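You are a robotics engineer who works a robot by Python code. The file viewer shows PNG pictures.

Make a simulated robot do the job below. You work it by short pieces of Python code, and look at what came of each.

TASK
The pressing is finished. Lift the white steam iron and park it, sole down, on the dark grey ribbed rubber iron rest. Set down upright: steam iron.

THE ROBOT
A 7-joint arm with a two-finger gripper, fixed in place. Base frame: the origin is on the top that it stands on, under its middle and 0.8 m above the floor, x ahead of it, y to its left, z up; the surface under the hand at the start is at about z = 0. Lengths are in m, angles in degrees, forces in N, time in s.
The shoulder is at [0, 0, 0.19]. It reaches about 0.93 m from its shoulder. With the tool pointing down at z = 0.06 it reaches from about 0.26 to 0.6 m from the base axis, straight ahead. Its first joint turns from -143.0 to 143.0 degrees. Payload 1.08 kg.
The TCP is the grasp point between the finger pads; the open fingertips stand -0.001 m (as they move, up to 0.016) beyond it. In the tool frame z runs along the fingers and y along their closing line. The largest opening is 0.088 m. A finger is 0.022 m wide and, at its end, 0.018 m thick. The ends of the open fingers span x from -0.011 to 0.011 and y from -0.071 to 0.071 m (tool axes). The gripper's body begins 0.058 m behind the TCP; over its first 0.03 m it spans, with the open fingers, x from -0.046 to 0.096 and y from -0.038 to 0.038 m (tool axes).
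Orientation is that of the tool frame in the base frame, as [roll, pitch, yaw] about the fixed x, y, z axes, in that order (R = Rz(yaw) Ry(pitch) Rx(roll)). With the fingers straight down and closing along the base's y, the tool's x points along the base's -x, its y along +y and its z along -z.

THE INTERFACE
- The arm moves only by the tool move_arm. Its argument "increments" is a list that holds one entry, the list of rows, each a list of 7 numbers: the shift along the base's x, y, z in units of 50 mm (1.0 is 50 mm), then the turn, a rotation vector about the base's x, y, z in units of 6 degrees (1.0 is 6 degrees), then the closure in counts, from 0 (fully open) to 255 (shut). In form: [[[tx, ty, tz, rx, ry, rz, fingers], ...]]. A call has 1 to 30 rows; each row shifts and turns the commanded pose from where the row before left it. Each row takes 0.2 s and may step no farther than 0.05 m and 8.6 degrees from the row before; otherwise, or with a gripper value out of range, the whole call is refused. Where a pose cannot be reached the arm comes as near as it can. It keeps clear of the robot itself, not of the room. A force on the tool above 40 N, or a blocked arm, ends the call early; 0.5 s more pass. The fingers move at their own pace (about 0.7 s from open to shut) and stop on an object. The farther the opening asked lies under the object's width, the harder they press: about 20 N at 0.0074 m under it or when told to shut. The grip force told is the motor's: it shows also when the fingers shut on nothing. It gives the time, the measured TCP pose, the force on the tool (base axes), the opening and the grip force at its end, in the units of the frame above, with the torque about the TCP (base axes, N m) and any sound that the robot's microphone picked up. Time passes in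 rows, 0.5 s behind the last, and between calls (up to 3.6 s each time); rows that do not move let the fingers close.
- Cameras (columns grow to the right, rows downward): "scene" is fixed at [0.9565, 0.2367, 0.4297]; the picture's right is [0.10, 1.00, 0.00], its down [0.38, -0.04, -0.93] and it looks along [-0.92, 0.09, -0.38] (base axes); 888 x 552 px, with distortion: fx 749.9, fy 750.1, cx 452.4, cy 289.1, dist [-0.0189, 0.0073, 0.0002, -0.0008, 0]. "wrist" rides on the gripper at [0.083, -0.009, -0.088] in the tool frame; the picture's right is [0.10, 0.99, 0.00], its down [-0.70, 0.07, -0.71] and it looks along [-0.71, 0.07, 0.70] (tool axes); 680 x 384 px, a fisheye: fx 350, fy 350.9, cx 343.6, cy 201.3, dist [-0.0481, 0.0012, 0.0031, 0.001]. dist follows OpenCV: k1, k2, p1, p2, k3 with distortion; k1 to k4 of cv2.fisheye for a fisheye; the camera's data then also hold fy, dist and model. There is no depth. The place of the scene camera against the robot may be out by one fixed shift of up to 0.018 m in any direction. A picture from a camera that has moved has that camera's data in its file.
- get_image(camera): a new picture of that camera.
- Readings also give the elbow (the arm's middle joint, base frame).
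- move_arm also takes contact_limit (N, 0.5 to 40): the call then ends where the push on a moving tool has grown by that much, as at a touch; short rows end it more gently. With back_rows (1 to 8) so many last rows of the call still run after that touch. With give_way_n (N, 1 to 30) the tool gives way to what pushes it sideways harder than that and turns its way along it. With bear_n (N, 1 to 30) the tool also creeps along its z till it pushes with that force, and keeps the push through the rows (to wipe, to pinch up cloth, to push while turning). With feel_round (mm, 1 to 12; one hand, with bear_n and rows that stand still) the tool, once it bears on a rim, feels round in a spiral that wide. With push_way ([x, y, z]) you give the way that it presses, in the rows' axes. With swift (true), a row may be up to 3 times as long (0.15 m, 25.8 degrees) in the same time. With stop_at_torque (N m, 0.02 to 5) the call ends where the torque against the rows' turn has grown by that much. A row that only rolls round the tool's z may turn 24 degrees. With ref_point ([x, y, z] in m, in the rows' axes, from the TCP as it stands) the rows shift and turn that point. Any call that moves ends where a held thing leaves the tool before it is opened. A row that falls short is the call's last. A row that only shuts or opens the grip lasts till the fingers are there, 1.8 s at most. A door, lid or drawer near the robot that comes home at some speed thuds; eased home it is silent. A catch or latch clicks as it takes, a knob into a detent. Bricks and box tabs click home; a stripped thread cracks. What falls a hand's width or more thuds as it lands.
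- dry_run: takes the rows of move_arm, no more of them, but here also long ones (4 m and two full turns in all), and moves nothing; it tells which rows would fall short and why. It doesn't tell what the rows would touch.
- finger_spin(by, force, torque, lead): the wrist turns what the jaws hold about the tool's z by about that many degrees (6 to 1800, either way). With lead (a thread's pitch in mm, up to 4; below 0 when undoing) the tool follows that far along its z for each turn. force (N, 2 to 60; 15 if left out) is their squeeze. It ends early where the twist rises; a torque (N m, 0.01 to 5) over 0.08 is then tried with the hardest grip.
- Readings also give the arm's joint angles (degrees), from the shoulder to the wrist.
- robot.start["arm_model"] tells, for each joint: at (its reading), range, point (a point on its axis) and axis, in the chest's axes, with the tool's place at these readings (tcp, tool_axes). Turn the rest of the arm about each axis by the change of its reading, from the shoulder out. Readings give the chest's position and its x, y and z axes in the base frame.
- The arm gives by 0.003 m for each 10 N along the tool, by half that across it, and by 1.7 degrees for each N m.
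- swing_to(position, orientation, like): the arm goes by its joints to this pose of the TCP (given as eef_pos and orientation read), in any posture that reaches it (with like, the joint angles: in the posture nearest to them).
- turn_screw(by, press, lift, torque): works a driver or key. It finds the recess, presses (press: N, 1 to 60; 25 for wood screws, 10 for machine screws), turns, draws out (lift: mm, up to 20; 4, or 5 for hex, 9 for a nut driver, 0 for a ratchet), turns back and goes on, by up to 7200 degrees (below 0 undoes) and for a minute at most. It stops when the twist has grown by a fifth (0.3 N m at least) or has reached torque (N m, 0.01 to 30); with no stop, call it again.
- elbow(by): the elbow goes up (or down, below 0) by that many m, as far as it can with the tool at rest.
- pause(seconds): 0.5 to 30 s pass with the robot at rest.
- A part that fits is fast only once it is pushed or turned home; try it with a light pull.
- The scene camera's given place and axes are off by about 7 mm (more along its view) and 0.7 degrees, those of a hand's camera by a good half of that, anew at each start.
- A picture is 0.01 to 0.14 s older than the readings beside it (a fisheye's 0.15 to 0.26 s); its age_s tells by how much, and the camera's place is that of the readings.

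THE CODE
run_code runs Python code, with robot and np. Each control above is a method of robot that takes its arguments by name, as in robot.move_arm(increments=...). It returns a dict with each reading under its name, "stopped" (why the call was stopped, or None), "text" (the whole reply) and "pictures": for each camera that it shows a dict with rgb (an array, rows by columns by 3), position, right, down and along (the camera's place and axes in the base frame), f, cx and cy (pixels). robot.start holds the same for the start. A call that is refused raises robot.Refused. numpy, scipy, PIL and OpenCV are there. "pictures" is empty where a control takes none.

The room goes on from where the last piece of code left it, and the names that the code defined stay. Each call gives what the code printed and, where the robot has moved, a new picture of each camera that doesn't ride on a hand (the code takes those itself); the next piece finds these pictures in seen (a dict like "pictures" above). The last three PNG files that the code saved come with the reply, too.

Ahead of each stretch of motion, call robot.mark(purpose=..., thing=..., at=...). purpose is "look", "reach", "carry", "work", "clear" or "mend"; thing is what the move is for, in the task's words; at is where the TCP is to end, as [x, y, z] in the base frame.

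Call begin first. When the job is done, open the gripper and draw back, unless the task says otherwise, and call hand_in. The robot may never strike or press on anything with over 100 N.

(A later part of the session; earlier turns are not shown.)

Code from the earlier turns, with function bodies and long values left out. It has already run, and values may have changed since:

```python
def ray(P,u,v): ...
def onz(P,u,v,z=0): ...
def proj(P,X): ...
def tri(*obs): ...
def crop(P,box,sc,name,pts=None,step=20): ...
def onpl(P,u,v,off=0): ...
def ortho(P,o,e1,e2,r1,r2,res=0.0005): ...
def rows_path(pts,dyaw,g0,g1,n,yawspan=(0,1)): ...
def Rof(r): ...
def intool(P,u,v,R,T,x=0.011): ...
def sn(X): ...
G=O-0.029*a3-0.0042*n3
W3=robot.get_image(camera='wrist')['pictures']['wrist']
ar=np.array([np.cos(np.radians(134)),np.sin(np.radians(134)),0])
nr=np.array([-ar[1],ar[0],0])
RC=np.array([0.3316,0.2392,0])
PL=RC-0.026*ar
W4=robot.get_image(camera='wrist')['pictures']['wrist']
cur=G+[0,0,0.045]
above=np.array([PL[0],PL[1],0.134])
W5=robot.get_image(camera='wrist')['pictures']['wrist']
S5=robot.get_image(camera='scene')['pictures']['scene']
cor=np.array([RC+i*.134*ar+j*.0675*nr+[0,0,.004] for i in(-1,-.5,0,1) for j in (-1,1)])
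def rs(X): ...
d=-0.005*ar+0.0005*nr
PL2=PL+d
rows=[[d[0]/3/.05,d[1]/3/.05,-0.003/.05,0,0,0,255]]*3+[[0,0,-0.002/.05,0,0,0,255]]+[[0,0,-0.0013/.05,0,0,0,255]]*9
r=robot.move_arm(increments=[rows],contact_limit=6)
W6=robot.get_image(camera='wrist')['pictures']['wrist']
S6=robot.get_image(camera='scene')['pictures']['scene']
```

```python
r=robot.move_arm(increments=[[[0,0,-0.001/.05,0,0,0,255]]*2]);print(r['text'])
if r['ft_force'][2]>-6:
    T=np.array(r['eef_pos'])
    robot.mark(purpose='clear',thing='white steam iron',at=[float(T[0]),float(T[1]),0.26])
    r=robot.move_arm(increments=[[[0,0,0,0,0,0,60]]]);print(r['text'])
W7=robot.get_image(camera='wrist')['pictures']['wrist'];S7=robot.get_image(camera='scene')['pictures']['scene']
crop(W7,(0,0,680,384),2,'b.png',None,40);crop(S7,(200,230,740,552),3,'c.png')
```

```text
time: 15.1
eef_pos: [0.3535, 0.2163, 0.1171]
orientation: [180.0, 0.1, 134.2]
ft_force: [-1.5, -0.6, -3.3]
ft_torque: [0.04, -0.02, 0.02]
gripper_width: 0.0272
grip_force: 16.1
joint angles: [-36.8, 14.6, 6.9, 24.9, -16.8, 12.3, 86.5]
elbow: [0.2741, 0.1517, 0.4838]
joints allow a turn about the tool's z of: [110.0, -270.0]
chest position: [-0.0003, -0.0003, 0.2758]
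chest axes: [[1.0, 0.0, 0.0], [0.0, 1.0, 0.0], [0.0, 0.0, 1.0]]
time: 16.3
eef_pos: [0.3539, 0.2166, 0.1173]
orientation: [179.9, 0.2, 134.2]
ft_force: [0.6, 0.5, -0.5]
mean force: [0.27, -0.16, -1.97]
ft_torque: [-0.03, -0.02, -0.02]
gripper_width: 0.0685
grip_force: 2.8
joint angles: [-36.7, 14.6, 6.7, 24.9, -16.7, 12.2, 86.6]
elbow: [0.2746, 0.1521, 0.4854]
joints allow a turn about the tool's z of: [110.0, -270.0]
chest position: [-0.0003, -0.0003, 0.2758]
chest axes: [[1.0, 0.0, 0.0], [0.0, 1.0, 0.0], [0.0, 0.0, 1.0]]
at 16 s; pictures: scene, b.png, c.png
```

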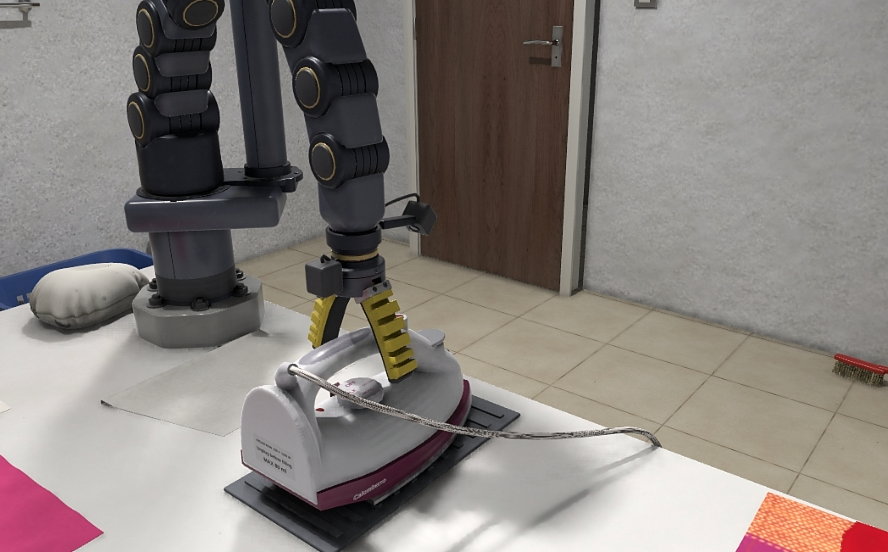

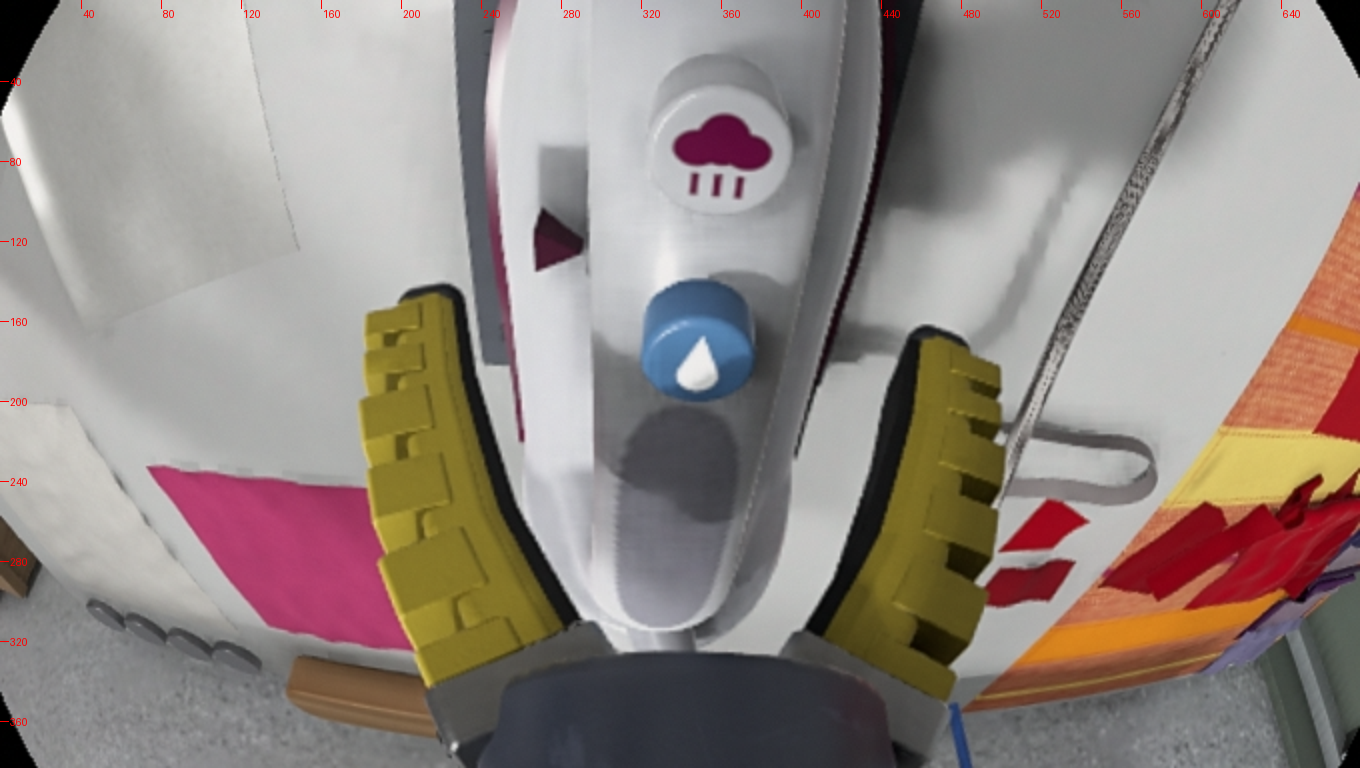

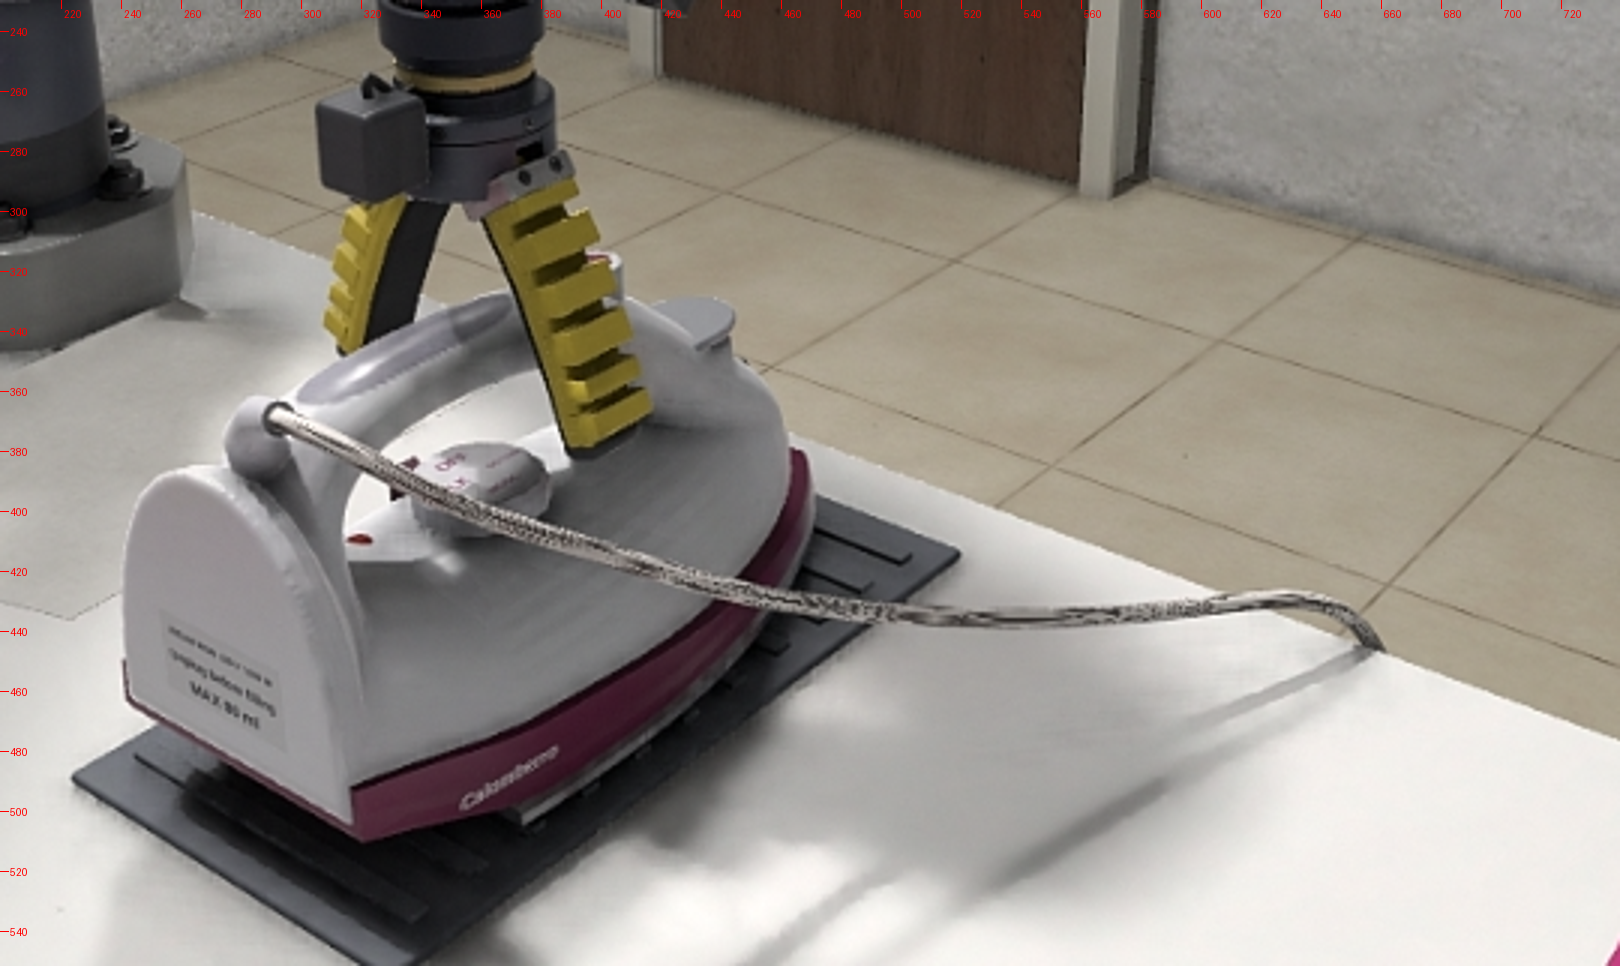

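```python
rows=rows_path([T,[T[0],T[1],0.262]],0,60,0,8)
dr=robot.dry_run(increments=[rows])['text'];print(dr)
if 'every row is in reach' in dr:
    r=robot.move_arm(increments=[rows]);print(r['text'])
W8=robot.get_image(camera='wrist')['pictures']['wrist'];S8=robot.get_image(camera='scene')['pictures']['scene']
crop(W8,(0,0,680,384),2,'b.png',None,40);crop(S8,(200,230,740,552),3,'c.png')
```

```text
every row is in reach
time: 18.3
eef_pos: [0.3535, 0.2187, 0.2597]
orientation: [179.6, 0.1, 134.2]
ft_force: [0.2, 0.1, -0.5]
ft_torque: [0.04, -0.04, 0.0]
gripper_width: 0.0879
grip_force: 0.0
joint angles: [-38.4, 9.2, 6.9, 22.2, -13.6, 21.1, 83.7]
elbow: [0.2293, 0.1198, 0.5759]
joints allow a turn about the tool's z of: [100.0, -270.0]
chest position: [-0.0003, -0.0003, 0.2758]
chest axes: [[1.0, 0.0, 0.0], [0.0, 1.0, 0.0], [0.0, 0.0, 1.0]]
at 18 s; pictures: scene, b.png, c.png
```

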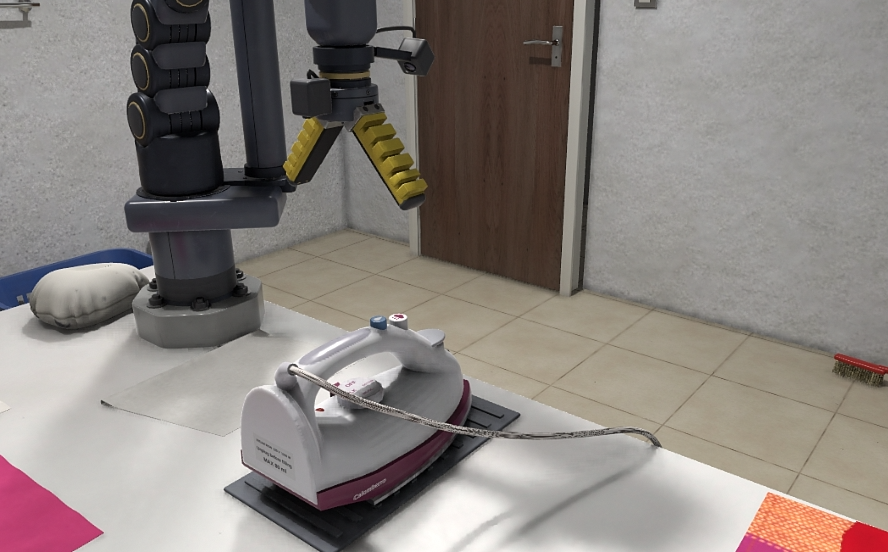

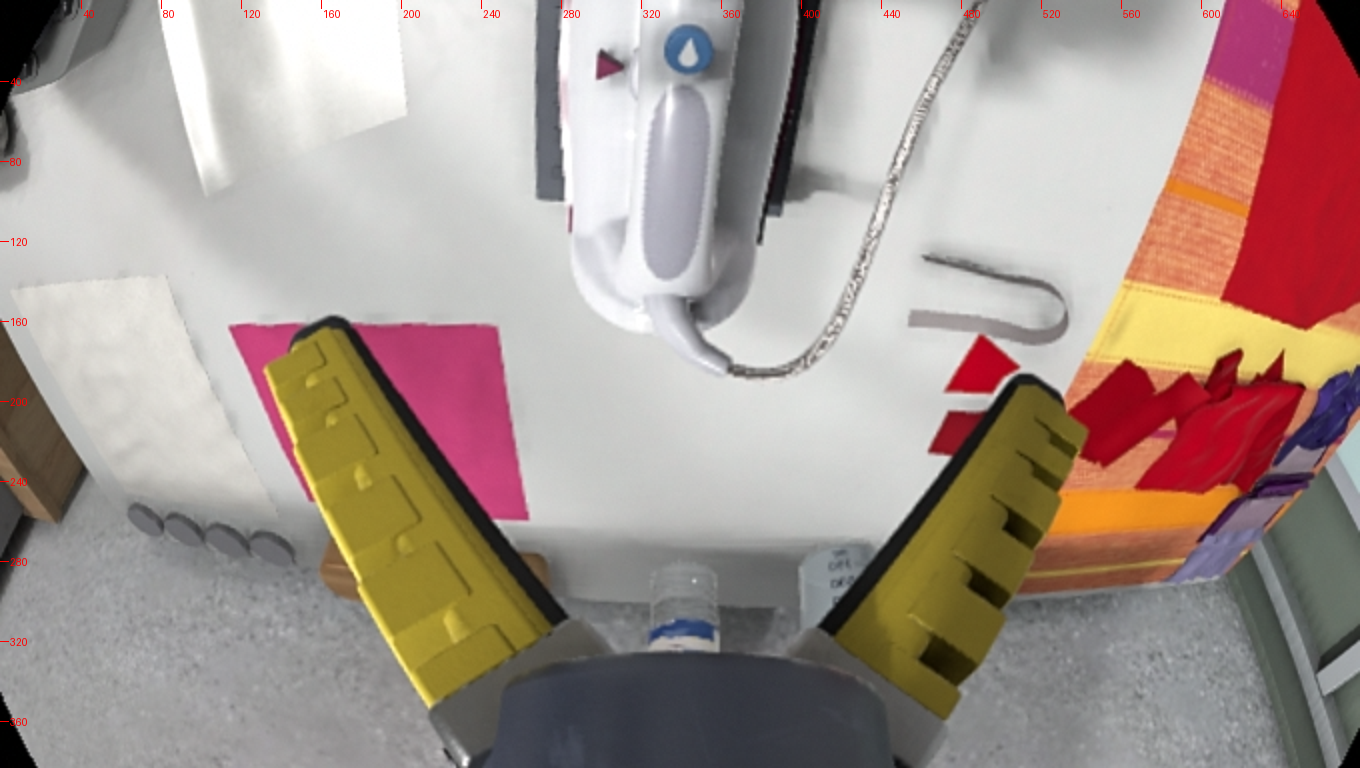

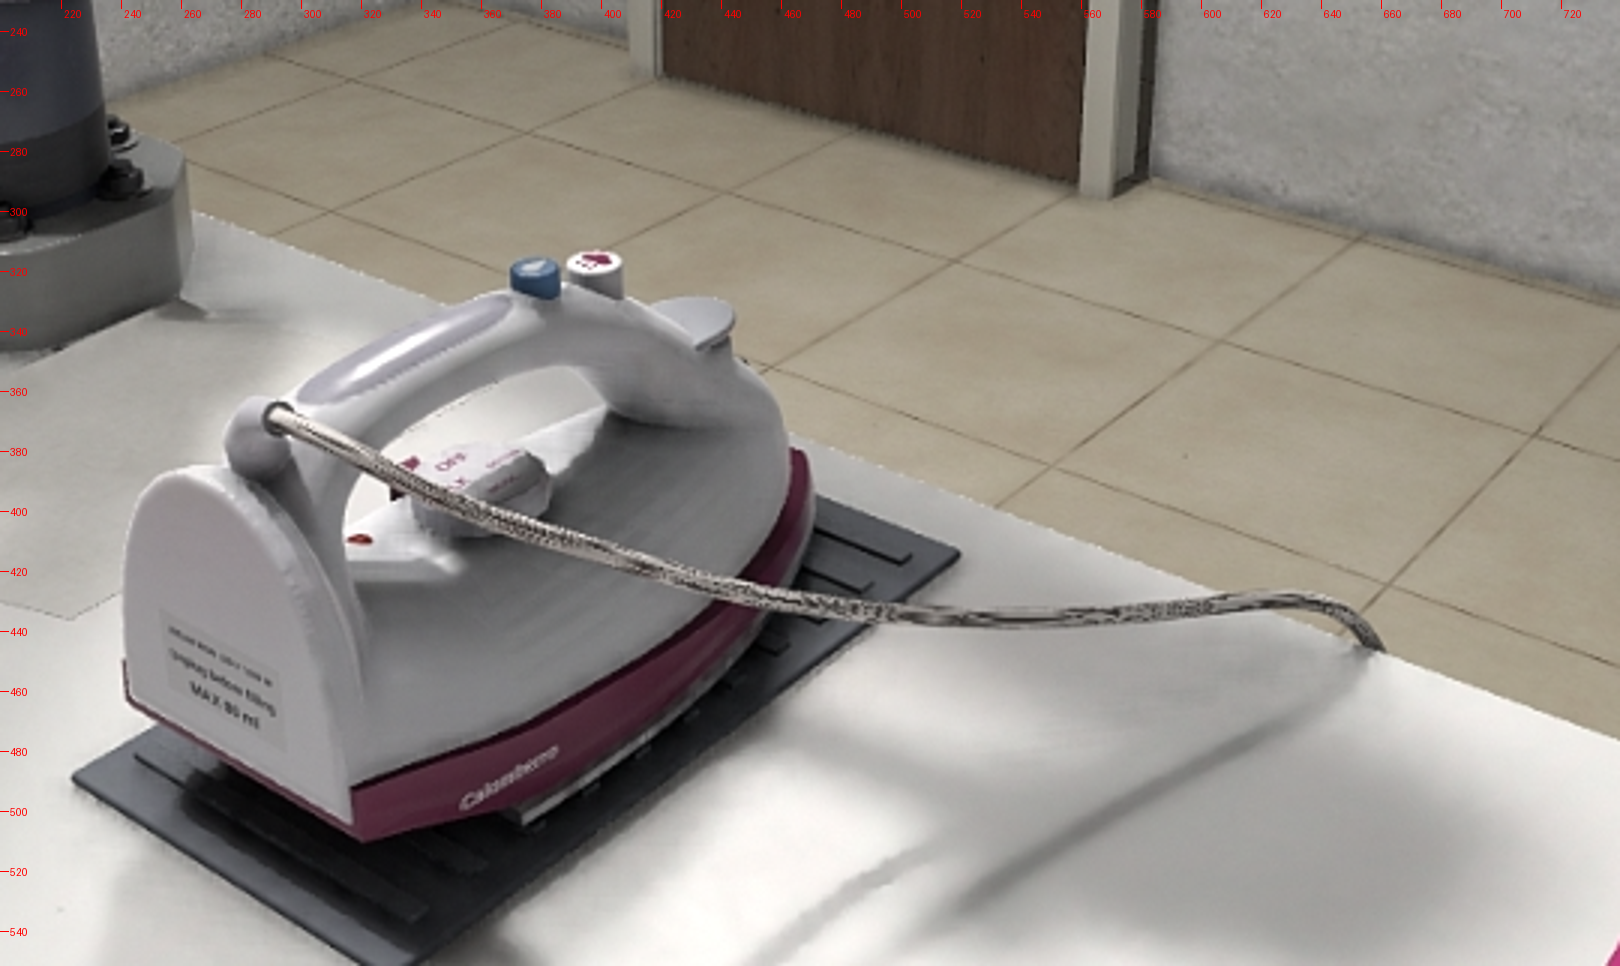

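Request:
hand_in()

```text
Handed in.
```

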